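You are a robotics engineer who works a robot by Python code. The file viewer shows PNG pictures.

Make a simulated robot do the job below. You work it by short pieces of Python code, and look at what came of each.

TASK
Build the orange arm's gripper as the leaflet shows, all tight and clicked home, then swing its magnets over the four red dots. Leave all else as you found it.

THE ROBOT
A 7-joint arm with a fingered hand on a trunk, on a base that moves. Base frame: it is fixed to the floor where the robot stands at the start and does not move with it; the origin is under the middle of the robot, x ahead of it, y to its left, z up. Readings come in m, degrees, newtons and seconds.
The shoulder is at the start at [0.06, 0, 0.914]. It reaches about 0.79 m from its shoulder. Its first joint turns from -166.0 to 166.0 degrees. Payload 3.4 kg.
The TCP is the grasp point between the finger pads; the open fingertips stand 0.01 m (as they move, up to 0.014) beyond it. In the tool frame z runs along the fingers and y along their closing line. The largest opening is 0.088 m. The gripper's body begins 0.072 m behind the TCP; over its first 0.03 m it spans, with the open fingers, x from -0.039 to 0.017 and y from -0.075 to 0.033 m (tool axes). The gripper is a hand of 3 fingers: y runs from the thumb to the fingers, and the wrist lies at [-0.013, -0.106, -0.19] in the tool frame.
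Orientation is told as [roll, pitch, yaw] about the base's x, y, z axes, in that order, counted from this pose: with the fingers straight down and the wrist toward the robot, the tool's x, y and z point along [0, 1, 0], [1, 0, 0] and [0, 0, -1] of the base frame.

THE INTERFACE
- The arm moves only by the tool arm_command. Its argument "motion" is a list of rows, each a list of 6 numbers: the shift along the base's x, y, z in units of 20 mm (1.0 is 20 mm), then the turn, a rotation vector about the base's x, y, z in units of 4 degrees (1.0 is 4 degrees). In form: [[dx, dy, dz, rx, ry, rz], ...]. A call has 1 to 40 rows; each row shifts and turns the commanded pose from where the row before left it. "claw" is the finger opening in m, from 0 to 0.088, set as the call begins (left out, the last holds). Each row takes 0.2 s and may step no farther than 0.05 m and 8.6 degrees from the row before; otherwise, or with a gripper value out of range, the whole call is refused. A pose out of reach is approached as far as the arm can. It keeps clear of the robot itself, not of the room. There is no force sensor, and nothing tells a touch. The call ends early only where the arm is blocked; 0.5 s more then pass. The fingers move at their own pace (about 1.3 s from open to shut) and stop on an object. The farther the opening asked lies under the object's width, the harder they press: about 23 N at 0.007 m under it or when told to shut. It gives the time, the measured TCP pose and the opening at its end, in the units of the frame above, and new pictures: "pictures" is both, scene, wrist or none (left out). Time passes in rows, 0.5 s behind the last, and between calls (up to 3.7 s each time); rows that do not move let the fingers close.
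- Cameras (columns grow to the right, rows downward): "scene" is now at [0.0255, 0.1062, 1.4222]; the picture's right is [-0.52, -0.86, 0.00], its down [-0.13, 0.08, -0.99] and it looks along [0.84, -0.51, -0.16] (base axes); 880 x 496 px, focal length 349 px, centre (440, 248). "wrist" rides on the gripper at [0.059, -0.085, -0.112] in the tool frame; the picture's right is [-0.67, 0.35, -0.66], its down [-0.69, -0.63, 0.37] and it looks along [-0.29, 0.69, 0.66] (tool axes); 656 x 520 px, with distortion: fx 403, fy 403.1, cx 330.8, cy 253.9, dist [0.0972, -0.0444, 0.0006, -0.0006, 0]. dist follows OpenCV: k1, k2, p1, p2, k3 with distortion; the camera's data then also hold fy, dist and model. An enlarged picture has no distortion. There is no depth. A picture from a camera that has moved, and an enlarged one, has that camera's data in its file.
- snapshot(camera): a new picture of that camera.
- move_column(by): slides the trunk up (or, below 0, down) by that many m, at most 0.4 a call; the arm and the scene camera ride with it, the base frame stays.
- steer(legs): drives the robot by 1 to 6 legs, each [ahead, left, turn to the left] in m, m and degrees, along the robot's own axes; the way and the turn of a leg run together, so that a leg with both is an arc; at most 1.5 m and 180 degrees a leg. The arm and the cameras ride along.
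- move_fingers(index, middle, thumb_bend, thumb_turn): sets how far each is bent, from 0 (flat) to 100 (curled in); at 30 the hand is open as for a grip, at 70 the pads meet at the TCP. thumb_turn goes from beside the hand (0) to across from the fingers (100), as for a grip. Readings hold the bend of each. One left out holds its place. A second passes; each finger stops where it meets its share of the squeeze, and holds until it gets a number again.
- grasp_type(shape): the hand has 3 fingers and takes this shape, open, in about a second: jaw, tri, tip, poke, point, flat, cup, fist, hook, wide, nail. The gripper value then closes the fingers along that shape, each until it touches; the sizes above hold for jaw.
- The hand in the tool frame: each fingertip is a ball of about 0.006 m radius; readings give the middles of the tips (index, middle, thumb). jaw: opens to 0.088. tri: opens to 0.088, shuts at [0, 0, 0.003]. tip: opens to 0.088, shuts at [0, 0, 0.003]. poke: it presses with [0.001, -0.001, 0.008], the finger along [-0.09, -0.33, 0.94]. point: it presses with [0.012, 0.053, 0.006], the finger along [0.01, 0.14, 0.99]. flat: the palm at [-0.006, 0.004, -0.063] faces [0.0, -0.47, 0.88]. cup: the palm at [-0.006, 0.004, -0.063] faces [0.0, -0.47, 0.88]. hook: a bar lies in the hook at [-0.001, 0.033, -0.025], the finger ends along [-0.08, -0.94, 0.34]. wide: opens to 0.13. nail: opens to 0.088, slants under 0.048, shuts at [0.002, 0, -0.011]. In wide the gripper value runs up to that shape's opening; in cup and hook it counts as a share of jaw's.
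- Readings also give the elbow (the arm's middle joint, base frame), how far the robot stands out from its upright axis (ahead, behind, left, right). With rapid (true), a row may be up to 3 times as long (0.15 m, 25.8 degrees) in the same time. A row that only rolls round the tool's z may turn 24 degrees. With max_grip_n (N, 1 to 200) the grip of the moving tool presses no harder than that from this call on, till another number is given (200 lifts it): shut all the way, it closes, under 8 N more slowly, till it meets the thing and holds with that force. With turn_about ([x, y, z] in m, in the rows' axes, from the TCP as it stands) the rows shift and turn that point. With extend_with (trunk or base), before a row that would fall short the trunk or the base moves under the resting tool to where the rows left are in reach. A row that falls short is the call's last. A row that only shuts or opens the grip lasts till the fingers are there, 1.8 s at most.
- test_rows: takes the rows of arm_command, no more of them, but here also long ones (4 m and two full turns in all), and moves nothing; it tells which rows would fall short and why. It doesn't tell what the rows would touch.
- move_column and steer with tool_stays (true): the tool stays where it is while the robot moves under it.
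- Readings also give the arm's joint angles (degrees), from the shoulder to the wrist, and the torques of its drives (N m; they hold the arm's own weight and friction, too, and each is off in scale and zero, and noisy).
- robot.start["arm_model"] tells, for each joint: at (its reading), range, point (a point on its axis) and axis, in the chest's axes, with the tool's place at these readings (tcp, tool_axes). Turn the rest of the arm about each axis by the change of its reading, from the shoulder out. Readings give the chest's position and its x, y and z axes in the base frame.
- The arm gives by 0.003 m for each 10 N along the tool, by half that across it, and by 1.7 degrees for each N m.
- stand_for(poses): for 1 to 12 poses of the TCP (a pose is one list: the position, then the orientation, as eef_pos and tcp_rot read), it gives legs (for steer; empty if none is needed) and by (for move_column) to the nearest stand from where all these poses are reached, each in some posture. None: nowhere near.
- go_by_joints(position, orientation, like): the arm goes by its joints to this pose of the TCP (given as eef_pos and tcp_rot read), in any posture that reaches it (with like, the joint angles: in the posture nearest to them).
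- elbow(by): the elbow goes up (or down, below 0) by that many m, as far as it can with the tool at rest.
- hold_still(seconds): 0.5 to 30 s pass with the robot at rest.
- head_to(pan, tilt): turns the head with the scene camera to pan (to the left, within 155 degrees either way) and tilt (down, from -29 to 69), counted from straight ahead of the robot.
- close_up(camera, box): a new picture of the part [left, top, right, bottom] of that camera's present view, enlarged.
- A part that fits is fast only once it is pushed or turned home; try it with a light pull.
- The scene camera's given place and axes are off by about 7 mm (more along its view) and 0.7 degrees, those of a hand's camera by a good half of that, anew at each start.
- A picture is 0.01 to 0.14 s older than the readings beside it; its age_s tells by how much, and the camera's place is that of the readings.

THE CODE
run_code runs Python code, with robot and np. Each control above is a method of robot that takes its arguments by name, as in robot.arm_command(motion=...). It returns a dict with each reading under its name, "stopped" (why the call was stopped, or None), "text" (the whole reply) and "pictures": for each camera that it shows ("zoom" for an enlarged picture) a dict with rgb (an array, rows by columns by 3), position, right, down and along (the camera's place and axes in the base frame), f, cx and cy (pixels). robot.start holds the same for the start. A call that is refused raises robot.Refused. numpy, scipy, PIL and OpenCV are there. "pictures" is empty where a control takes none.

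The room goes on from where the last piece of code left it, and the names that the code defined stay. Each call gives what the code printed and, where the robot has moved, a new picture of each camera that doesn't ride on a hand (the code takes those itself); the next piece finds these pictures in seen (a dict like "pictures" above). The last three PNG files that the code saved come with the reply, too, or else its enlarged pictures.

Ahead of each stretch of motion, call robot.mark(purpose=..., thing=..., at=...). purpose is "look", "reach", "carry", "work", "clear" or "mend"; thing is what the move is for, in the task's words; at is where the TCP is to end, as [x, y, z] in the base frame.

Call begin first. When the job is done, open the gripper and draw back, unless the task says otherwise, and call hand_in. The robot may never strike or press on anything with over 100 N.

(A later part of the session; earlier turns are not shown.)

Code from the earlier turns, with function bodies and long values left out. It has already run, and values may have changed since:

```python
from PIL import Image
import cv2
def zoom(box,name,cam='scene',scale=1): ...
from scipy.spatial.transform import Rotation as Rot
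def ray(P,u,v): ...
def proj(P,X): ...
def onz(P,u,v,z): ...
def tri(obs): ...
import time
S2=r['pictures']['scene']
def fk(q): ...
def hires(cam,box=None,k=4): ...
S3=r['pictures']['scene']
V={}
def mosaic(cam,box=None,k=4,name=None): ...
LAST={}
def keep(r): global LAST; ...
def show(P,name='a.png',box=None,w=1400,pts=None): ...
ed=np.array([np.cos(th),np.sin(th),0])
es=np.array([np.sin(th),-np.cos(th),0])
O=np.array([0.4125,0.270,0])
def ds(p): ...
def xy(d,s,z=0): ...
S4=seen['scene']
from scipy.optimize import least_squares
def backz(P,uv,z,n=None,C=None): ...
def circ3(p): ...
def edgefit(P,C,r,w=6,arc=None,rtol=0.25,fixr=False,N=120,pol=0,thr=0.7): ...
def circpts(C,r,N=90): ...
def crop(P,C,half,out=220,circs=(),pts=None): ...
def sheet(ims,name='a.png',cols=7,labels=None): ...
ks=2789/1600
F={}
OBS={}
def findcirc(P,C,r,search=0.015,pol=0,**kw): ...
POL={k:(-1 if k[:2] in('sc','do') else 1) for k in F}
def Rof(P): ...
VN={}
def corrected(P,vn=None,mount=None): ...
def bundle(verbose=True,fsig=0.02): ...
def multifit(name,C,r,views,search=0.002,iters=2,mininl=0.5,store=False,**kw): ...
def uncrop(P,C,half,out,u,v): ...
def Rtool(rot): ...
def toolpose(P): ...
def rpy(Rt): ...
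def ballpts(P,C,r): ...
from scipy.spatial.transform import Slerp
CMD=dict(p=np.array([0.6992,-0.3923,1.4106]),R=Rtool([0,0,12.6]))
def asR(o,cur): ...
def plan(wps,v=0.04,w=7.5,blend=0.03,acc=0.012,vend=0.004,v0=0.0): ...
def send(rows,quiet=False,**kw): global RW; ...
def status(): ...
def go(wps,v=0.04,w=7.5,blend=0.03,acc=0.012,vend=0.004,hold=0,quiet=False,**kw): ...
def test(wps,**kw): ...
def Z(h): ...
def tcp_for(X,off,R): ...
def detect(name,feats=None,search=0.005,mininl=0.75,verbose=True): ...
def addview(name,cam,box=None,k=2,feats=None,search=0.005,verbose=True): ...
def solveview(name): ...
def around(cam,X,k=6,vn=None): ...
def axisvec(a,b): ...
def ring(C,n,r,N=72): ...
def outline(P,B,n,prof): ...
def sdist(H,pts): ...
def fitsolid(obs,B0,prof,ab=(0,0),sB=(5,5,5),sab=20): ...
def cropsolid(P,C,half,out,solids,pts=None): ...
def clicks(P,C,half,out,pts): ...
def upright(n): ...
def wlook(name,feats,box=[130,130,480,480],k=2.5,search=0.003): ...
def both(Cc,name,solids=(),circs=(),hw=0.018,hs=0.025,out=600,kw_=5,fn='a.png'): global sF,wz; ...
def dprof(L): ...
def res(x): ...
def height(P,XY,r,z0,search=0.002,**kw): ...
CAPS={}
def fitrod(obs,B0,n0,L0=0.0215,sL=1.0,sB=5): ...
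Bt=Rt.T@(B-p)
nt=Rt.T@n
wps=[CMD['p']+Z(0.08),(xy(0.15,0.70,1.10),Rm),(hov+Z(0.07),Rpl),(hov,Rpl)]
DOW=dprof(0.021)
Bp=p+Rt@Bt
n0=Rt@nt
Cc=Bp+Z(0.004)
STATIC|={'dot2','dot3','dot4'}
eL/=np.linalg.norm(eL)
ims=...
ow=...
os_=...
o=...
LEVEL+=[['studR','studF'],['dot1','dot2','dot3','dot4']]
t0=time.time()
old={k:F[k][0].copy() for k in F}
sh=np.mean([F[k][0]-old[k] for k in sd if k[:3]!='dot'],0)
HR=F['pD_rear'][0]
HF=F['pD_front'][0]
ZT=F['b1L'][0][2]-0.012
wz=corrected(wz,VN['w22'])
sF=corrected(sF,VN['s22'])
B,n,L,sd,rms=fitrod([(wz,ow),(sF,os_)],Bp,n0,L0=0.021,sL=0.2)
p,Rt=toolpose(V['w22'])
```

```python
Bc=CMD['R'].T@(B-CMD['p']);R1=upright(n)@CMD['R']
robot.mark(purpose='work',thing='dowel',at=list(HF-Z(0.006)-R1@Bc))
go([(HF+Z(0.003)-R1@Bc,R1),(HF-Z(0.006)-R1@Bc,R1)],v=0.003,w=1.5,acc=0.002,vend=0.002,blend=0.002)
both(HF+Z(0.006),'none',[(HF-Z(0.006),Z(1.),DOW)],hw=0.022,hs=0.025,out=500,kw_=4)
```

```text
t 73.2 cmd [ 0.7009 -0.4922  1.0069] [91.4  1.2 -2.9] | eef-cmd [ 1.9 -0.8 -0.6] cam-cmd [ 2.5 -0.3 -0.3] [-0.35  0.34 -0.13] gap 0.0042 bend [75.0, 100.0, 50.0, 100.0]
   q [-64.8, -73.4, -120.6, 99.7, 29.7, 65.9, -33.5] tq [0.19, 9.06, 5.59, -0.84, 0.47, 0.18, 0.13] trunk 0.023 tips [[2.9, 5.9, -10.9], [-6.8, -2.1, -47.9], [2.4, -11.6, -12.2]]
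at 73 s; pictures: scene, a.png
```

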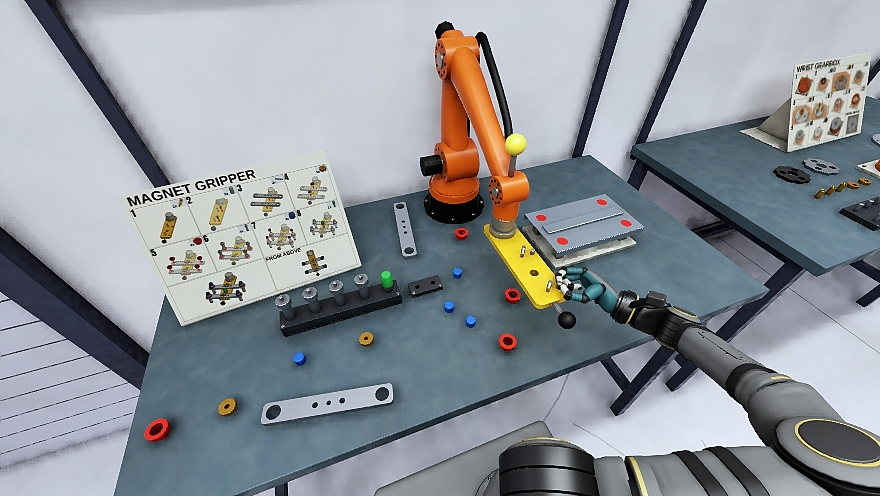

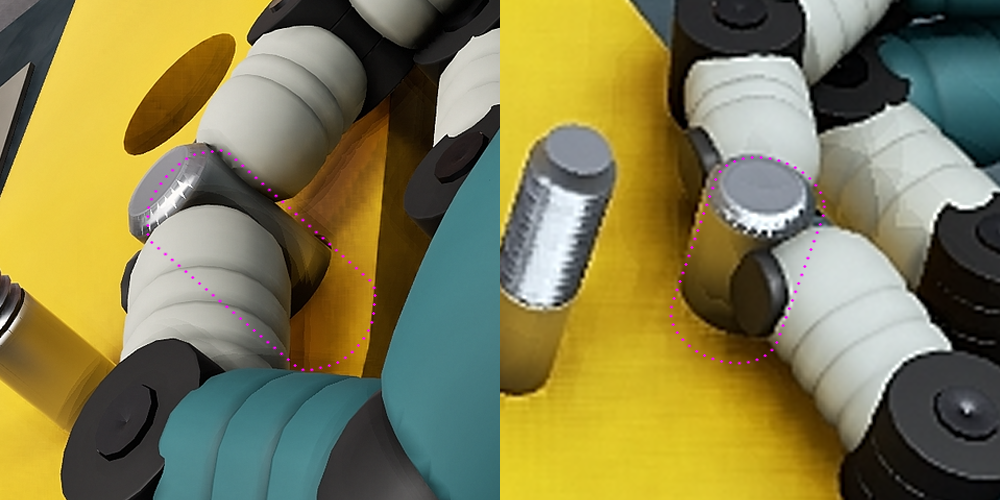

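```python
robot.mark(purpose='clear',thing='dowel',at=list(CMD['p']+Z(0.05)))
send([[0.]*6],claw=0.022,quiet=True)
go([CMD['p']+Z(0.05)+0.005*es],v=0.02,acc=0.008,vend=0.01)
sF=around('scene',HF,6,VN['s22']);print(HF,height(sF,HF,0.0036,HF[2]+0.012,rtol=0.1),height(sF,HR,0.0036,HR[2]+0.012,rtol=0.1))
sheet([cropsolid(sF,H+Z(0.006),0.018,350,[(H-Z(0.009),Z(1.),DOW)]) for H in (HF,HR)],'a.png',2)
b2=F['b2c'][0];a2=np.degrees(np.arctan2(*(F['b2F'][0]-F['b2N'][0])[[1,0]]));print(b2,ds(b2),a2)
for pose in ([*b2[:2],0.869,0,0,a2-90],[*b2[:2],0.869,0,0,a2+90],[*xy(0.75,0.6)[:2],0.87,0,0,12.6]):
    try:
        r=robot.stand_for(poses=[[float(x) for x in pose]]);print(r['text'])
    except Exception as e: print(e)
```

```text
t 76.1 cmd [ 0.702  -0.497   1.0569] [91.4  1.2 -2.9] | eef-cmd [ 2.4 -0.7 -1.1] cam-cmd [ 0.8  0.1 -1.3] [-0.41  0.32 -0.13] gap 0.0221 bend [71.0, 93.0, 50.0, 100.0]
   q [-62.3, -68.0, -115.6, 101.2, 32.0, 66.8, -28.5] tq [0.99, 9.48, 5.69, -1.64, 0.63, 0.22, 0.18] trunk 0.023 tips [[1.6, 16.8, -10.5], [-6.8, -2.8, -39.9], [1.8, -17.8, -10.6]]
[ 0.6998 -0.5012  0.9996] (np.float64(1.01202), np.float64(0.17), np.float64(3.59), np.float64(0.73)) (np.float64(1.01126), np.float64(0.52), np.float64(4.2), np.float64(0.68))
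[ 1.075  -0.211   0.8717] [0.5406 0.6149 0.8717] 3.9014636150178847
legs: [[0.3, 0.075, 0.0], [0.0, 0.0, 15.0]]
by: -0.2
legs: [[0.3, -0.15, 0.0], [0.0, 0.0, 15.0]]
by: -0.2
legs: None
by: None
at 76 s; pictures: scene, a.png
```

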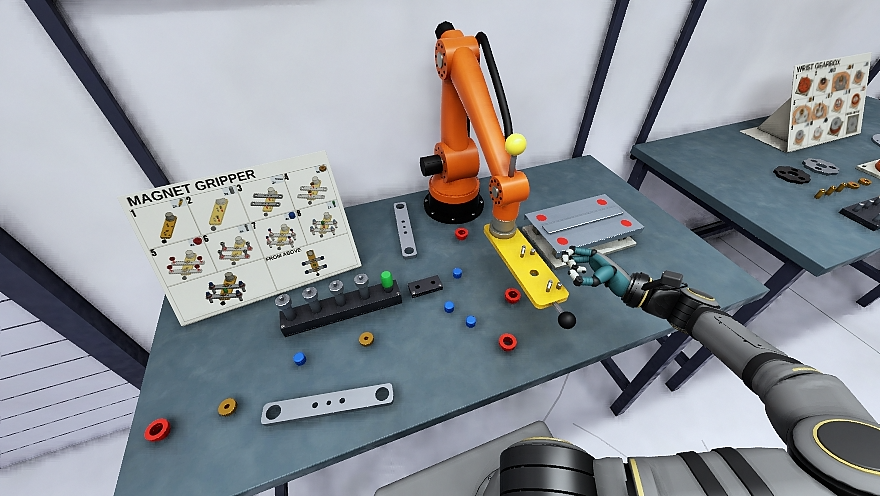

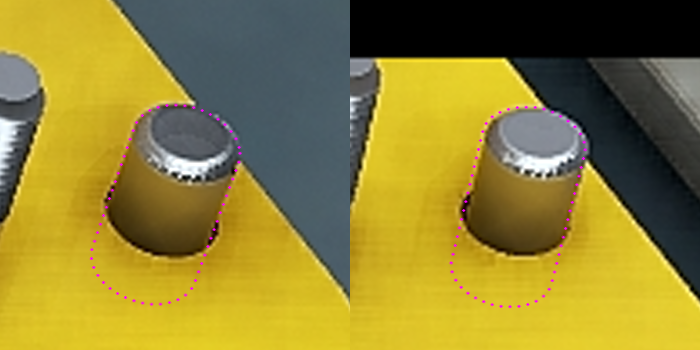

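```python
ZB=F['b1c'][0][2]
def barframe(L,R_):
    c=(F[L][0]+F[R_][0])/2;e=F[L][0]-F[R_][0];e/=np.linalg.norm(e);return c,e,np.cross(e,[0,0,1.])
c1,e1,f1=barframe('b1L','b1R');print(c1,e1,f1)
for uv in ((660,699),(670,766),(438,770),(889,700)):
    X=onz(V['s2'],*(np.array(uv)*ks),ZB);print(((X-c1)@e1*1e3).round(1),((X-c1)@f1*1e3).round(1))
y1=np.degrees(np.arctan2(f1[1],f1[0]));R1=Rtool([0,0,y1]);print(y1)
JAW=np.array([-0.001,-0.0008,0.0])
g1=tcp_for(np.r_[c1[:2],ZT+0.0105],JAW,R1)
robot.mark(purpose='reach',thing='bar',at=list(g1))
keep(robot.grasp_type(shape='jaw'))
Rm=Slerp([0,1],Rot.from_matrix([CMD['R'],R1]))
wps=[(xy(0.13,0.76,1.11),Rm(0.35).as_matrix()),(xy(0.12,0.5,1.05),Rm(0.9).as_matrix()),(g1+Z(0.07),R1),(g1+Z(0.022),R1)]
test(wps)
go(wps,claw=0.052,blend=0.04,vend=0.003)
p,Rt=wlook('w23',['b1L','b1l','b1c','b1r','b1R','nutR','sc3','sc4'],box=[0,0,656,520],k=1.9,search=0.003)
show(V['w23'],'a.png',w=900)
```

```text
[ 0.5905 -0.0389  0.8717] [-0.0309  0.9995  0.    ] [ 0.9995  0.0309 -0.    ]
5.3 19.3
-2.3 -18.5
120.4 0.3
-120.6 -2.8
1.7691716871289755
20 every row is in reach
fingertips at the last pose, as now bent (base frame): [[0.642, -0.032, 0.89], [0.641, -0.046, 0.888], [0.543, -0.04, 0.891]]
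t 82.3 cmd [ 0.5913 -0.0379  0.8922] [-0.   0.   1.8] | eef-cmd [1.4 0.1 0.7] cam-cmd [ 1.  -1.3 -0.3] [-0.13 -0.02 -0.22] gap 0.0529 bend [46.0, 46.0, 46.0, 99.0]
   q [71.6, -35.1, 120.1, 129.2, -14.6, 17.0, 82.2] tq [0.18, 6.67, -3.45, -3.02, -0.13, -0.21, 0.18] trunk 0.023 tips [[4.8, 32.1, 3.0], [-9.3, 32.6, 3.2], [-0.2, -32.2, 3.2]]
w23 noise [-0.2   0.65  0.3   0.02  0.    0.02] res {'b1L': 0.02, 'b1l': 0.01, 'b1c': 0.03, 'b1R': 0.02}
w23 true-cmd [ 0.82 -0.52 -0.01] [-0.11 -0.02 -0.2 ]
at 82 s; pictures: scene, a.png
```

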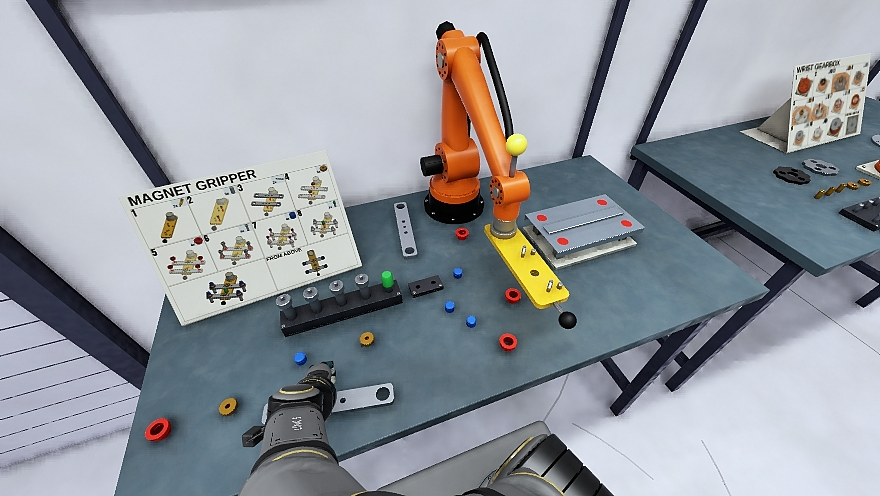

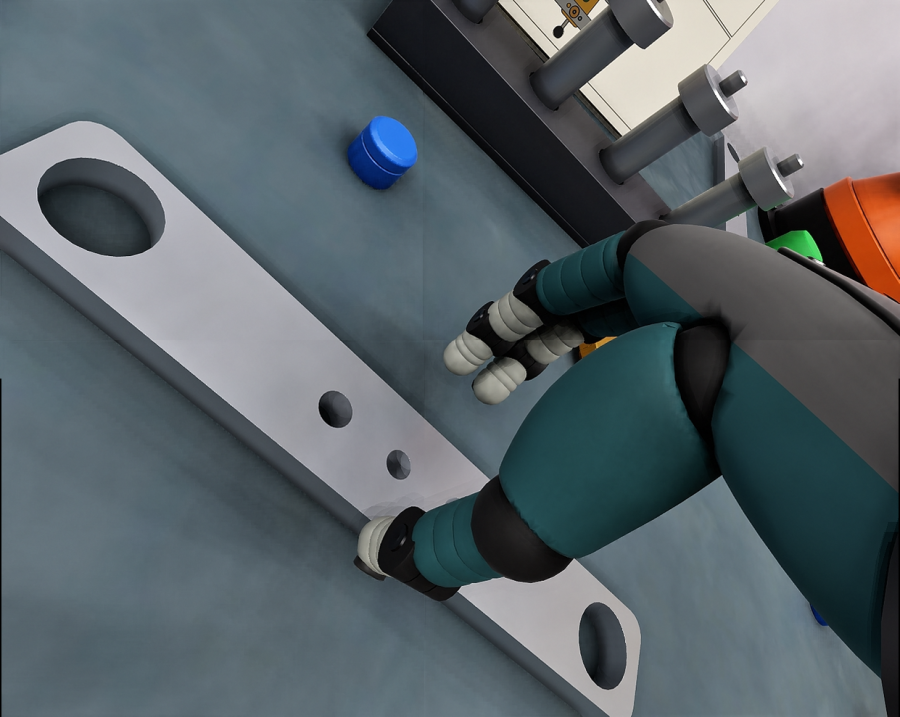

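```python
err=p-CMD['p']
go([g1-err],v=0.01,acc=0.005,vend=0.003)
send([[0.]*6],claw=0.0,max_grip_n=200)
robot.mark(purpose='carry',thing='bar',at=list(F['studR'][0]))
go([CMD['p']+Z(0.04)],v=0.012,acc=0.004,vend=0.008)
V['w24']=corrected(mosaic('wrist',None,1.9));show(V['w24'],'a.png',w=900)
```

```text
t 83.4 cmd [ 0.5905 -0.0374  0.8702] [-0.   0.   1.8] | eef-cmd [ 1.1 -0.4 -1. ] cam-cmd [ 1.9 -1.5  1.1] [-0.11  0.13 -0.22] gap 0.0529 bend [46.0, 46.0, 46.0, 99.0]
   q [74.4, -39.2, 123.8, 128.7, -12.5, 13.8, 83.1] tq [0.76, 6.55, -3.24, -2.97, -0.08, -0.23, 0.2] trunk 0.023 tips [[4.8, 32.1, 3.0], [-9.3, 32.6, 3.2], [-0.2, -32.2, 3.2]]
t 84.8 cmd [ 0.5905 -0.0374  0.8702] [-0.   0.   1.8] | eef-cmd [ 1.6 -1.3 -0.4] cam-cmd [ 0.4 -0.4  1.2] [-0.06  0.03 -0.25] gap 0.032 bend [56.0, 56.0, 56.0, 100.0]
   q [74.5, -39.3, 123.9, 128.8, -12.5, 13.7, 83.1] tq [0.46, 6.92, -3.88, -3.09, -0.15, -0.19, 0.23] trunk 0.023 tips [[4.9, 21.6, 3.1], [-8.7, 21.8, 2.6], [0.3, -23.4, 2.6]]
t 86.2 cmd [ 0.5905 -0.0374  0.9102] [-0.   0.   1.8] | eef-cmd [ 2.8 -1.  -0.6] cam-cmd [ 1.7 -0.8 -1.2] [-0.08  0.07 -0.21] gap 0.0287 bend [57.0, 56.0, 55.0, 100.0]
   q [68.3, -32.2, 116.3, 129.3, -14.9, 19.8, 80.5] tq [0.17, 6.34, -3.78, -4.35, -0.29, -0.17, 0.14] trunk 0.023 tips [[4.9, 21.6, 3.1], [-9.0, 21.1, 3.4], [-0.1, -24.2, 2.3]]
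at 86 s; pictures: scene, a.png
```

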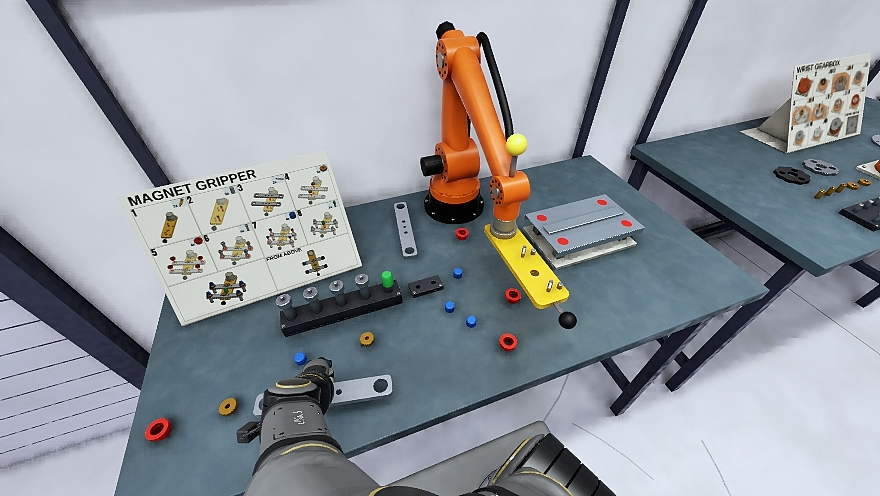

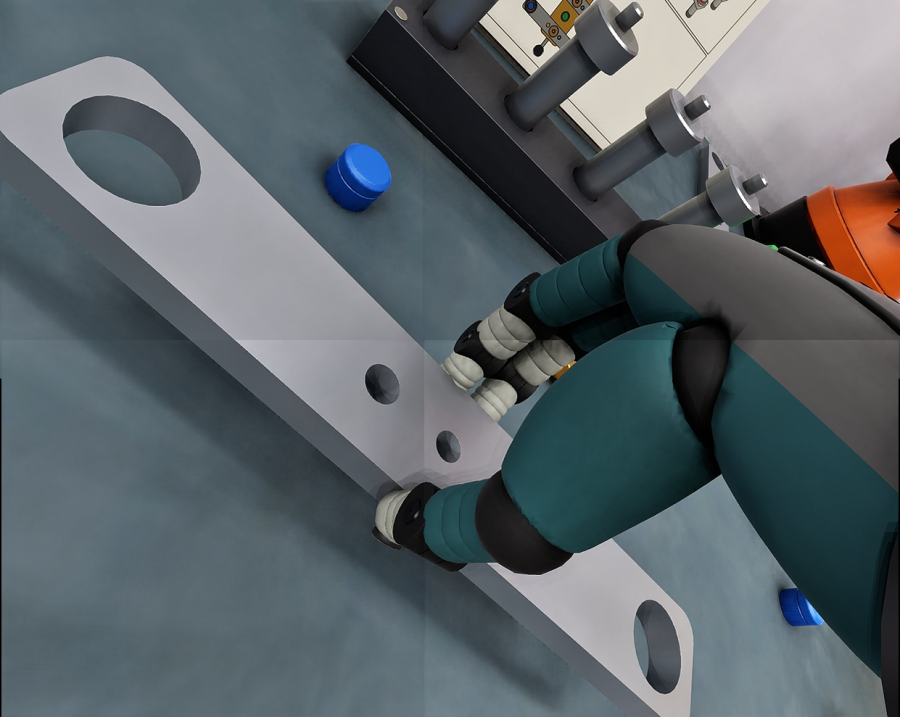

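```python
for k in ('b1L','b1l','b1c','b1R'):
    o=edgefit(V['w23'],F[k][0],F[k][1],w=4,pol=1);print(k,round(o['r']*1e3,3),((o['C']-c1)@e1*1e3).round(2),((o['C']-c1)@f1*1e3).round(2))
BARH=[(0.100,0.0133),(0.025,0.0053),(0.0,0.0043),(-0.025,0.0053),(-0.100,0.0133)]
def inframe(P,c,R):
    Q=dict(P);Q['position']=R.T@(P['position']-c)
    for k in ('right','down','along'): Q[k]=R.T@P[k]
    return Q
def fitrigid(Ps,c,R,circs,search=0.003,sig=(3,3),mininl=0.5,verbose=True,pol=1):
    "circs: (centre in the part's frame, radius); circles are normal to the part's z"
    c0,R0_=c.copy(),R.copy()
    for it in range(2):
        E=[]
        for i,P in enumerate(Ps):
            Q=inframe(P,c,R)
            for j,(C,r) in enumerate(circs):
                o=findcirc(Q,C,r,search,pol=pol,rtol=0.1) if it==0 else edgefit(Q,C,r,w=4,pol=pol,rtol=0.05)
                if o is not None and o['inl']>mininl: E.append((P,np.array(C),r,o['e'],(i,j)))
        def un(x): return c0+x[:3]*1e-3,Rot.from_rotvec(np.radians(x[3:])).as_matrix()@R0_
        def res(x):
            cc,RR=un(x);out=[]
            for P,C,r,e,_ in E:
                X=backz(inframe(P,cc,RR),e,C[2]);d=np.linalg.norm((X-C)[:,:2],axis=1)-r
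                sg=max(0.00004,0.3*np.linalg.norm(cc-P['position'])/P['f'])
                out+=[(d-d.mean())/sg/np.sqrt(len(d)/12),[d.mean()/0.00008]]
            return np.concatenate(out+[x[:3]/sig[0],x[3:]/sig[1]])
        o=least_squares(res,np.full(6,0.01),loss='soft_l1');c,R=un(o.x)
    sd=np.sqrt(np.diag(np.linalg.inv(o.jac.T@o.jac)))
    if verbose: print('used',[e[4] for e in E],'shift',o.x.round(2),'sd',sd.round(2),'rms',np.sqrt((o.fun**2).mean()).round(2))
    return c,R
BC=[((x,0,0),r) for x,r in BARH]
p,Rt=toolpose(V['w24']);Rb=np.c_[e1,-f1,[0,0,1.]];print(np.linalg.det(Rb))
cb,Rb=fitrigid([V['w24']],c1+Z(0.04),Rb,BC)
cbt=Rt.T@(cb-p);Rbt=Rt.T@Rb;print(cbt*1e3,Rbt)
```

```text
b1L 13.349 100.02 0.0
b1l 5.371 25.01 0.01
b1c 4.367 0.03 -0.02
b1R 13.34 -100.06 0.0
0.999999998772341
used [(0, 0), (0, 1), (0, 2), (0, 4)] shift [ 0.01 -0.24 -1.36  0.61  0.35 -0.33] sd [0.02 0.02 0.03 0.02 0.11 0.02] rms 0.24
[-0.8957 -1.6198 -1.3067] [[ 0.9999  0.002  -0.0121]
 [ 0.0021 -1.      0.0044]
 [-0.0122 -0.0044 -0.9999]]
at 86 s; pictures: none, as the robot has not moved
```

```python
def plateframe():
    global eL,eD,PC,ZP
    e=F['pD_rear'][0]-F['pD_front'][0];e[2]=0;eD=e/np.linalg.norm(e);eL=np.cross([0,0,1.],eD);PC=F['pS'][0].copy();ZP=PC[2]
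    return np.c_[eL,-eD,[0,0,1.]]
RP=plateframe();print(RP,np.linalg.det(RP))
SR=PC+0.05*eD;SF=PC-0.05*eD;print(SR,F['studR'][0])
R2=RP@Rbt.T
hov=tcp_for(SR+Z(0.031+0.012+0.005),cbt,R2)
robot.mark(purpose='carry',thing='bar',at=list(hov-Z(0.036)))
wps=[(xy(0.13,0.43,1.04),Rtool([0,0,6])),(xy(0.17,0.62,1.085),R2),(hov+Z(0.03)-0.01*eD,R2),(hov-np.array([0.001,-0.0005,0]),R2)]
test(wps,v=0.035,acc=0.008)
go(wps,v=0.035,acc=0.008,vend=0.003)
p,Rt=wlook('w25',['pS','pD_front','red3','red2','red4','sc1','sc2','studF'],box=[0,0,656,520],k=1.9,search=0.003)
show(V['w25'],'a.png',w=900)
```

```text
[[-0.2116 -0.9774  0.    ]
 [ 0.9774 -0.2116  0.    ]
 [ 0.     -0.      1.    ]] 1.0
[ 0.7923 -0.4556  0.9996] [ 0.7924 -0.4556  1.0306]
20 every row is in reach
fingertips at the last pose, as now bent (base frame): [[0.814, -0.446, 1.043], [0.817, -0.459, 1.043], [0.771, -0.46, 1.043]]
t 91.4 cmd [ 0.7927 -0.4539  1.0463] [-0.7 -0.3 12.3] | eef-cmd [ 2.8 -0.4  1. ] cam-cmd [ 1.9 -0.8  0.2] [-0.33 -0.27  0.08] gap 0.0281 bend [57.0, 56.0, 55.0, 100.0]
   q [5.7, 10.7, -34.0, 107.8, 44.8, 40.0, -66.8] tq [0.49, -8.28, -0.67, -6.15, 0.4, -0.36, 0.27] trunk 0.023 tips [[4.9, 21.6, 3.1], [-9.0, 21.1, 3.4], [-0.1, -24.2, 2.3]]
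w25 noise [ 0.62  0.26 -0.14  0.    0.01  0.02] res {'pS': 0.01, 'red4': 0.04}
w25 true-cmd [ 2.48 -0.51 -0.01] [-0.32 -0.26  0.1 ]
at 91 s; pictures: scene, a.png
```

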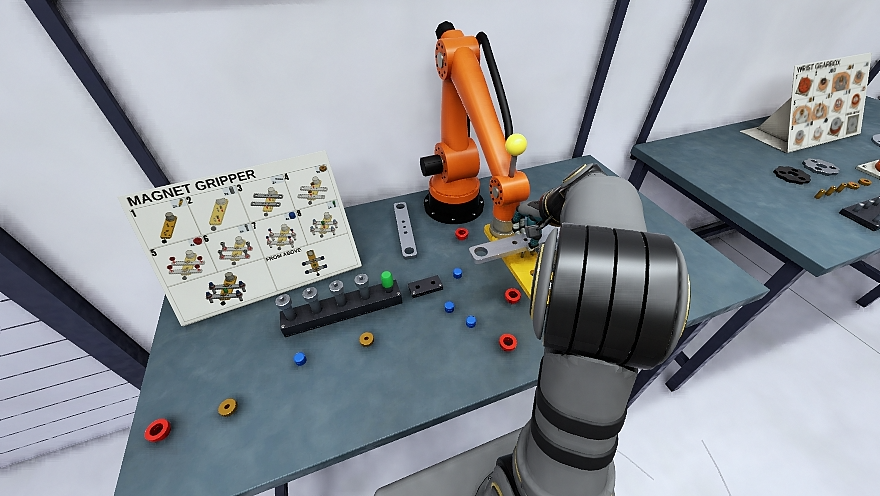

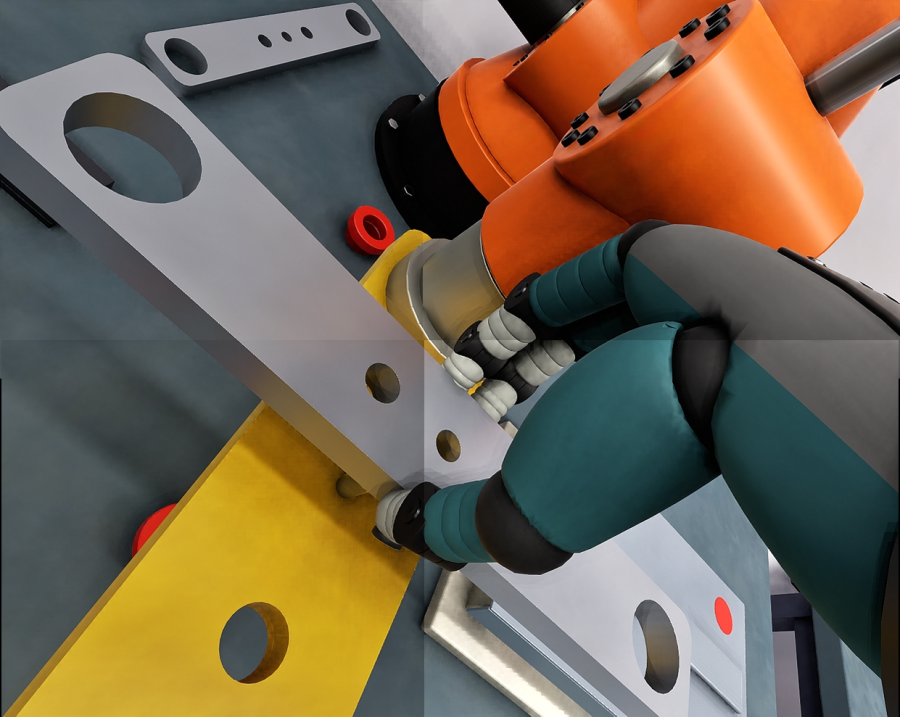

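```python
detect('w25',['b2N','b2n','b2c','b2f','b2F','dot2','dot3'],0.002);solveview('w25');p,Rt=toolpose(V['w25'])
sF=around('scene',SR+Z(0.04)+0.05*eL,5,VN['s22'])
cb,Rb=fitrigid([V['w25']],p+Rt@cbt,Rt@Rbt,BC)
cb2,Rb2=fitrigid([V['w25'],sF],cb,Rb,BC)
print('to stud',RP.T@(cb-SR)*1e3,'rot',np.degrees(Rot.from_matrix(RP.T@Rb).as_rotvec()),'in tool',Rt.T@(cb-p)*1e3)
print('with scene',RP.T@(cb2-SR)*1e3)
```

```text
w25 [('b2N', [-0.6, -0.4]), ('b2n', [-0.6, -0.2]), ('b2c', [-0.6, -0.1]), ('b2f', [-0.6, -0.0]), ('b2F', [-0.5, 0.2]), ('dot2', [2.3, -1.1])]
w25 noise [ 0.8   0.14  0.36  0.12  0.1  -0.07] res {'pS': 0.05, 'red4': 0.07, 'b2N': 0.11, 'b2n': 0.04, 'b2c': 0.02, 'b2f': 0.05, 'b2F': 0.06, 'dot2': 0.29}
used [(0, 0), (0, 1), (0, 2), (0, 4)] shift [ 0.04  0.2   0.13  0.32  0.05 -0.05] sd [0.03 0.01 0.03 0.03 0.1  0.02] rms 0.23
used [(0, 0), (0, 1), (0, 2), (0, 4), (1, 0), (1, 1), (1, 2)] shift [-0.01 -0.01  0.03  0.03 -0.04  0.01] sd [0.02 0.01 0.02 0.03 0.1  0.01] rms 0.24
to stud [-0.1766 -1.4711 48.3848] rot [-0.1475 -0.0889 -0.0449] in tool [-0.715  -1.5371 -1.4347]
with scene [-0.1872 -1.456  48.4111]
at 91 s; pictures: 401_zoom.png
```

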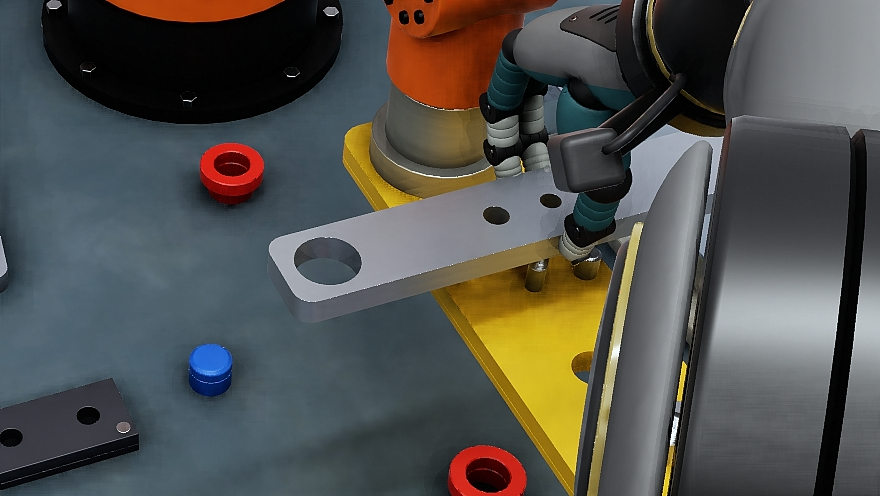

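```python
cbt=Rt.T@(cb-p);Rbt=Rt.T@Rb
d=SR-cb;d[2]=0
robot.mark(purpose='work',thing='bar',at=list(CMD['p']+d-Z(0.0364)))
go([CMD['p']+d-Z(0.002),CMD['p']+d-Z(0.022)],v=0.005,acc=0.002,vend=0.003,blend=0.001)
def barcheck(name,S,feats):
    global p,Rt,cb,Rb
    p,Rt=wlook(name,feats,box=[0,0,656,520],k=1.9,search=0.002)
    cb,Rb=fitrigid([V[name]],p+Rt@cbt,Rt@Rbt,BC)
    print('to stud',(RP.T@(cb-S)*1e3).round(2),'rot',np.degrees(Rot.from_matrix(RP.T@Rb).as_rotvec()).round(2),'in tool',(Rt.T@(cb-p)*1e3).round(2))
    show(V[name],'a.png',w=800)
barcheck('w26',SR,['pS','red4','b2N','b2n','b2c','b2f','b2F','dot2','dot3'])
```

```text
t 92.9 cmd [ 0.7912 -0.454   1.0243] [-0.7 -0.3 12.3] | eef-cmd [ 2.3 -0.7 -1.3] cam-cmd [ 1.9 -0.7 -0.2] [-0.21 -0.15  0.  ] gap 0.0288 bend [57.0, 56.0, 55.0, 100.0]
   q [7.2, 12.3, -32.6, 110.4, 49.4, 37.5, -72.1] tq [1.24, -7.83, -0.97, -5.98, 0.45, -0.27, 0.17] trunk 0.023 tips [[4.9, 21.6, 3.1], [-8.3, 21.0, 3.2], [0.7, -23.1, 1.9]]
w26 noise [-0.1  -0.31 -0.12  0.02  0.03 -0.01] res {'pS': 0.01, 'red4': 0.04, 'b2N': 0.06, 'b2n': 0.02, 'b2c': 0.05, 'b2f': 0.03, 'dot2': 0.04}
w26 true-cmd [ 1.7  -0.97 -0.41] [-0.19 -0.12 -0.01]
used [(0, 0), (0, 1), (0, 2), (0, 4)] shift [ 0.14  0.17  0.12 -1.14 -0.36  0.81] sd [0.03 0.02 0.03 0.03 0.1  0.02] rms 0.32
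to stud [-0.11  0.64 25.84] rot [-0.21  1.08  0.74] in tool [-0.58 -1.37 -1.55]
at 93 s; pictures: scene, a.png
```

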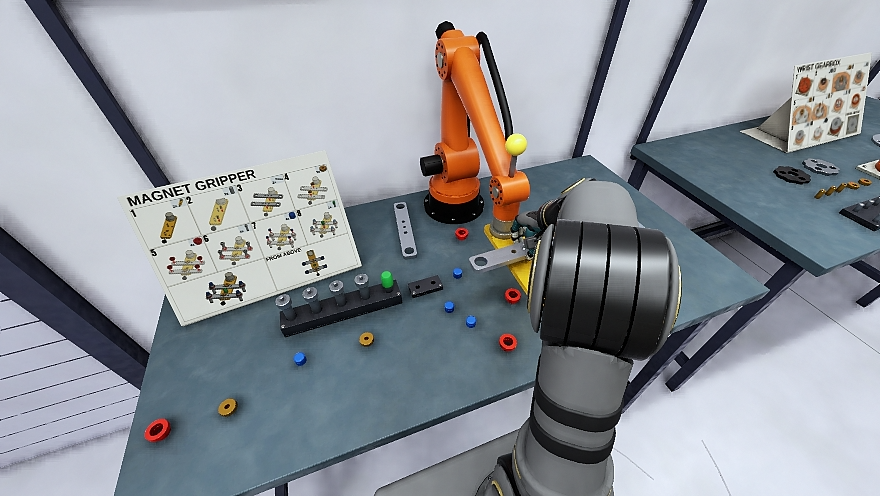

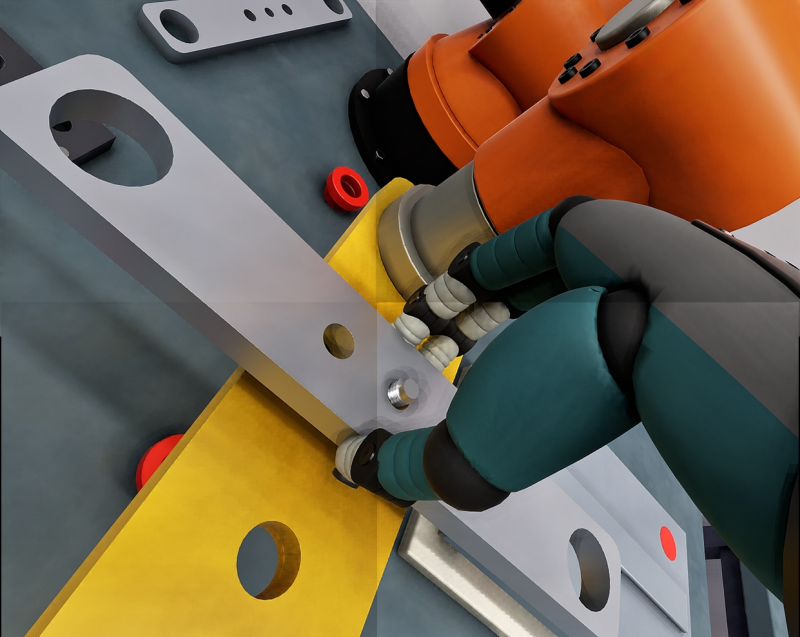

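```python
go([(CMD['p']+0.0004*eD-Z(0.0148),Rot.from_euler('z',-0.5,degrees=True).as_matrix()@CMD['R'])],v=0.003,acc=0.002,vend=0.002)
barcheck('w27',SR,['pS','red4','b2N','b2n','b2c','b2f','b2F','dot2','dot3'])
```

```text
t 94.6 cmd [ 0.7916 -0.4539  1.0095] [-0.7 -0.3 11.8] | eef-cmd [ 1.1 -1.2  0.9] cam-cmd [ 0.9 -0.9  0.7] [-0.21  0.12  0.06] gap 0.0289 bend [57.0, 56.0, 55.0, 100.0]
   q [8.0, 13.8, -31.8, 111.3, 51.9, 36.0, -74.3] tq [1.13, -7.4, -0.96, -5.19, 0.31, -0.22, 0.18] trunk 0.023 tips [[4.9, 21.6, 3.1], [-8.3, 21.0, 3.2], [0.7, -23.1, 1.9]]
w27 noise [ 0.55 -0.02  0.05  0.03  0.04 -0.05] res {'pS': 0.02, 'red4': 0.03, 'dot2': 0.1}
w27 true-cmd [ 1.38 -0.96  0.69] [-0.18  0.16  0.01]
used [(0, 0), (0, 1), (0, 2), (0, 4)] shift [ 0.11  0.26  0.24 -0.2  -0.17  0.56] sd [0.03 0.01 0.03 0.03 0.1  0.02] rms 0.31
to stud [ 0.08  0.56 12.26] rot [0.05 0.05 0.01] in tool [-0.48 -1.38 -1.68]
at 95 s; pictures: scene, a.png
```

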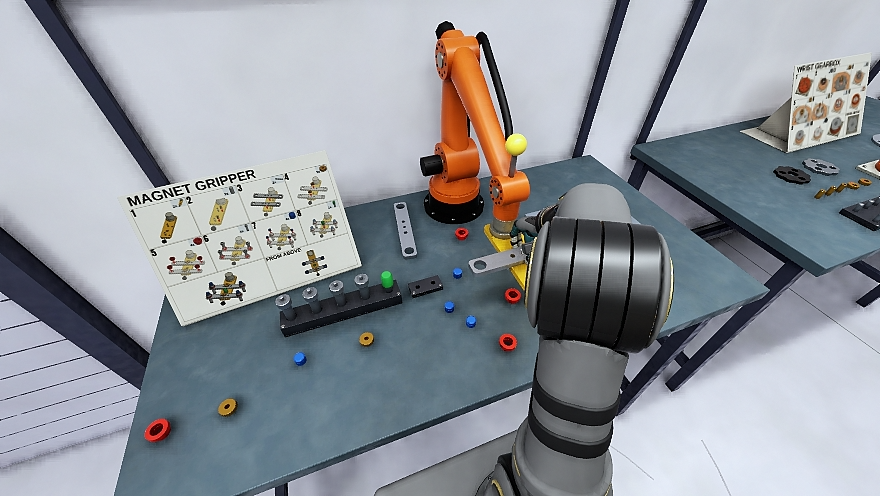

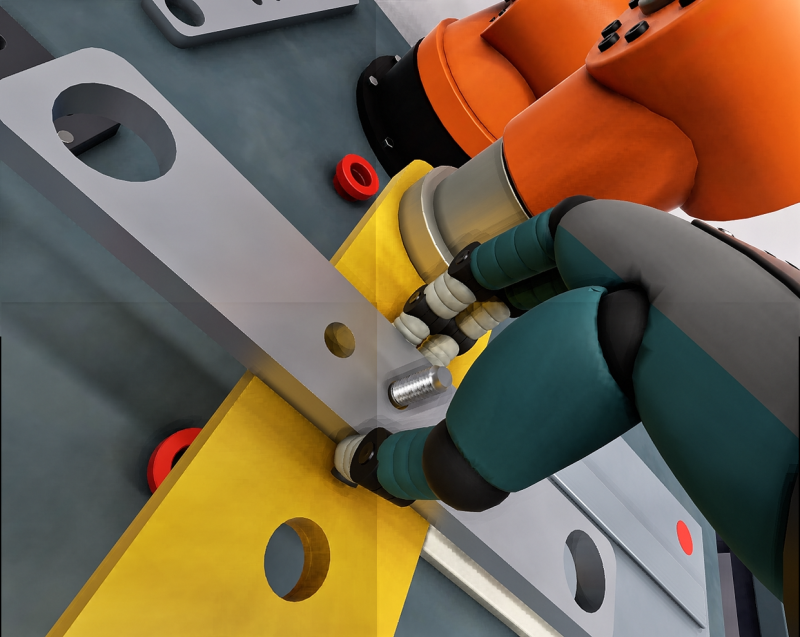

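```python
robot.mark(purpose='clear',thing='bar',at=list(CMD['p']+Z(0.07)))
send([[0.]*6],claw=0.048,quiet=True)
go([CMD['p']+Z(0.035),CMD['p']+Z(0.075)-0.02*eD+0.03*eL],v=0.025,acc=0.008,vend=0.012,blend=0.015)
A=V['s2']
def g(u,v,z,P=A,k=ks): return ds(onz(P,u*k,v*k,z)).round(3)
print('leaflet BR',g(781,261,ZT),'BL',g(161,468,ZT))
print('holder',[g(*q,ZT+0.013) for q in ((940,320),(1044,293),(1061,331),(955,361))])
print('rack',[g(*q,ZT+0.033) for q in ((900,309),(918,359),(501,479),(498,418))])
print('edge',g(762,892,ZT),g(1412,637,ZT))
print('bar2 ends',g(947,229,ZT+0.012),g(911,43,ZT+0.012))
Sa=corrected(dict(S4,cam='scene'),VN['s1']);Sb=corrected(dict(robot.snapshot(camera='scene')['pictures']['scene'],cam='scene'),VN['s22'])
X,e=tri([(Sa,372.5,101),(Sb,326,150.5)]);print('leaflet TR',ds(X),e)
X,e=tri([(Sa,222.5,141),(Sb,122,196)]);print('leaflet TL',ds(X),e)
X,e=tri([(Sa,441,113),(Sb,423,165)]);print('motor end',ds(X),e)
X,e=tri([(Sa,452,22),(Sb,441,60)]);print('orange elbow',ds(X),e)
print('base ring',g(995,50,ZT+0.006),g(1200,45,ZT+0.006),g(1097,112,ZT+0.006))
Sd=corrected(dict(S2,cam='scene'),VN['s0']);Se=corrected(dict(S3,cam='scene'),VN['s0'])
print('deck',tri([(Sd,404.5,298),(Se,374.5,490)]))
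Image.fromarray(cv2.resize(S2['rgb'][250:496,380:660],None,fx=4,fy=4,interpolation=cv2.INTER_CUBIC)).save('a.png')
```

```text
t 98.4 cmd [ 0.7657 -0.4288  1.0845] [-0.7 -0.3 11.8] | eef-cmd [ 2.2 -0.2  0.3] cam-cmd [ 1.5 -0.1  1.4] [-0.1   0.05 -0.  ] gap 0.0477 bend [48.0, 48.0, 50.0, 100.0]
   q [1.3, -0.9, -33.1, 111.9, 29.5, 40.4, -51.9] tq [0.68, -4.93, -0.07, -5.66, 0.21, -0.39, 0.21] trunk 0.023 tips [[5.5, 30.4, 2.7], [-9.0, 31.1, 2.8], [0.0, -31.5, 2.4]]
leaflet BR [0.443 0.468 0.86 ] BL [0.405 0.047 0.86 ]
holder [array([0.332, 0.564, 0.873]), array([0.33 , 0.642, 0.873]), array([0.292, 0.641, 0.873]), array([0.293, 0.563, 0.873])]
rack [array([0.336, 0.537, 0.893]), array([0.288, 0.536, 0.893]), array([0.29 , 0.267, 0.893]), array([0.339, 0.268, 0.893])]
edge [0.013 0.373 0.86 ] [0.013 0.755 0.86 ]
bar2 ends [0.419 0.595 0.872] [0.659 0.634 0.872]
leaflet TR [0.5921 0.4551 1.1219] [0.0001665475510210212, 0.00016654755102084285]
leaflet TL [0.5659 0.036  1.1207] [0.004586678318428105, 0.004586678318427986]
motor end [0.5866 0.6949 1.0313] [0.001778400490749923, 0.001778400490749987]
orange elbow [0.6174 0.7593 1.2828] [0.0022894725202286096, 0.0022894725202283147]
base ring [0.629 0.704 0.866] [0.568 0.883 0.866] [0.514 0.759 0.866]
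deck (array([0.1716, 0.1839, 0.7558]), [0.0002719357594795086, 0.00027193575947953927])
at 98 s; pictures: scene, a.png
```

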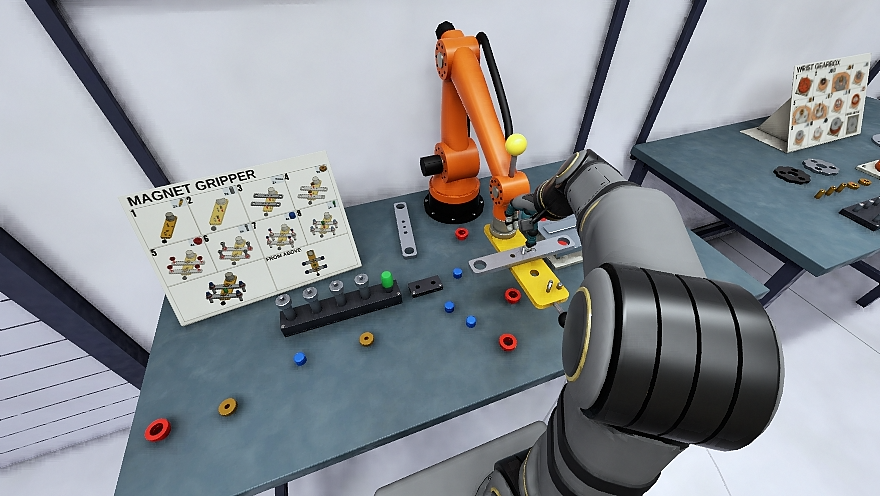

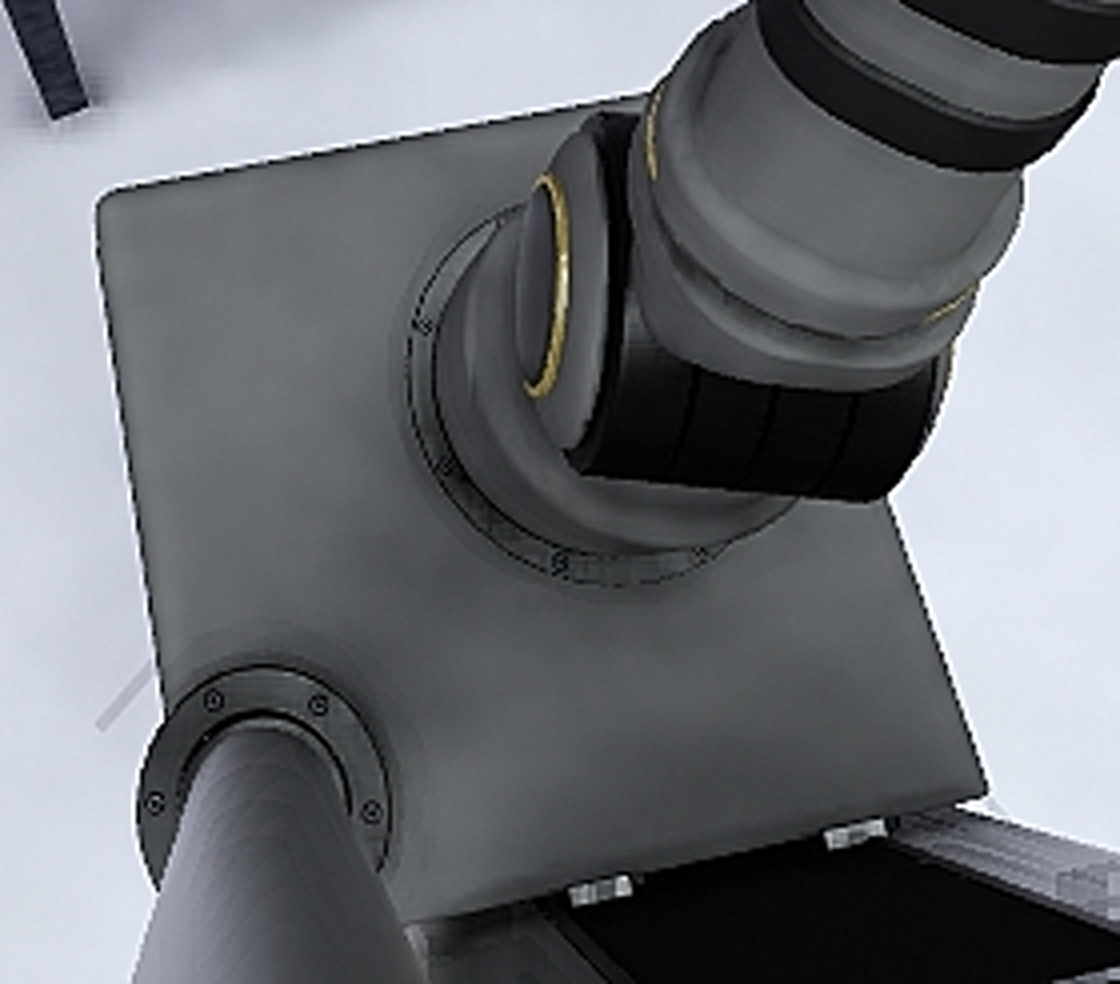

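```python
c2,e2,f2=barframe('b2F','b2N');a2=np.degrees(np.arctan2(e2[1],e2[0]))
tgt=xy(0.27,0.62,1.06)
robot.mark(purpose='reach',thing='bar',at=list(np.r_[c2[:2],0.87]))
wps=[(xy(0.20,0.67,1.09),Rtool([0,0,-25])),(tgt,Rtool([0,0,a2-90]))]
test(wps)
go(wps,claw=0.054)
V['w28']=corrected(mosaic('wrist',None,1.9));show(V['w28'],'a.png',w=900)
```

```text
17 every row is in reach
fingertips at the last pose, as now bent (base frame): [[0.821, -0.307, 1.057], [0.807, -0.307, 1.057], [0.812, -0.246, 1.058]]
t 102.8 cmd [ 0.8122 -0.2755  1.06  ] [  0.    0.  -86.1] | eef-cmd [ 1.1 -1.7 -1.1] cam-cmd [ 0.5 -0.1  0. ] [-0.21  0.24  0.14] gap 0.0514 bend [46.0, 46.0, 49.0, 100.0]
   q [-5.2, 29.5, 4.0, 76.8, -37.1, 87.4, 113.7] tq [0.95, -10.84, -0.19, -4.92, -0.44, 0.05, 0.21] trunk 0.023 tips [[5.1, 32.9, 2.9], [-8.9, 33.6, 3.1], [-0.4, -33.1, 2.0]]
at 103 s; pictures: scene, a.png
```

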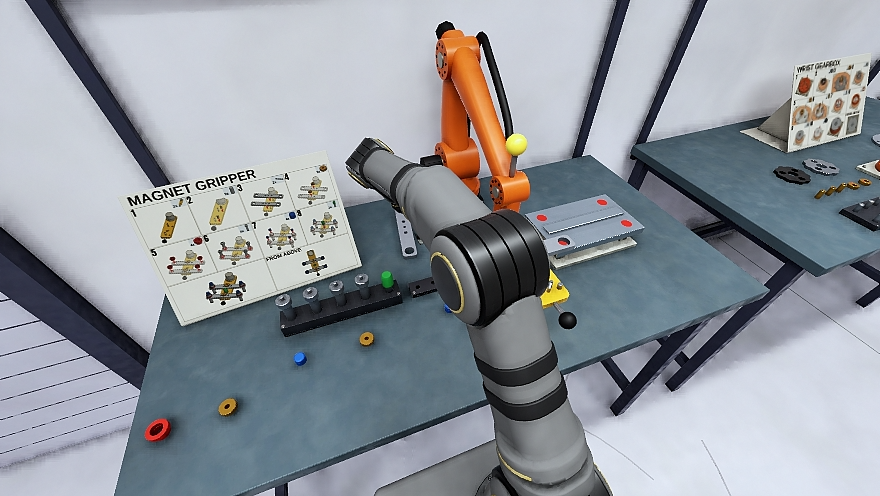

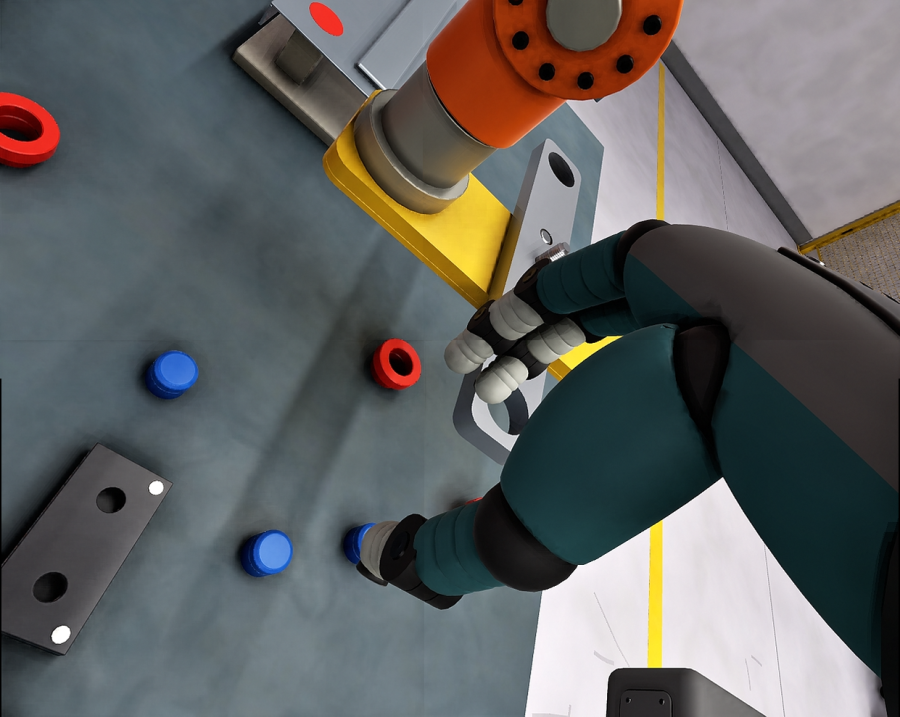

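```python
P=V['w28'];kk=P['rgb'].shape[1]/900
def ond(P,u,v,d):
    o,dd=ray(P,u,v);t=(d-(o-O)@ed)/(dd@ed);return ds(o+t*dd)
for d in (-0.066,-0.074):
    print(d,'bottom',ond(P,608*kk,700*kk,d),'top',ond(P,688*kk,700*kk,d),'right',ond(P,650*kk,668*kk,d))
print('edge',ds(onz(P,541*kk,600*kk,ZT)),ds(onz(P,525*kk,715*kk,ZT)))
print(ds(LAST['robot x, y, heading']))
w=robot.close_up(camera='wrist',box=[400,420,600,520])['pictures']['zoom'];Image.fromarray(w['rgb']).save('a.png')
```

```text
-0.066 bottom [-0.066   0.6518  0.8668] top [-0.066   0.6539  0.9323] right [-0.066   0.6741  0.9025]
-0.074 bottom [-0.074   0.654   0.8609] top [-0.074   0.6561  0.9276] right [-0.074   0.6768  0.8973]
edge [0.0129 0.6961 0.8597] [0.0135 0.6189 0.8597]
[-0.2461  0.5763 12.4   ]
at 103 s; pictures: a.png
```

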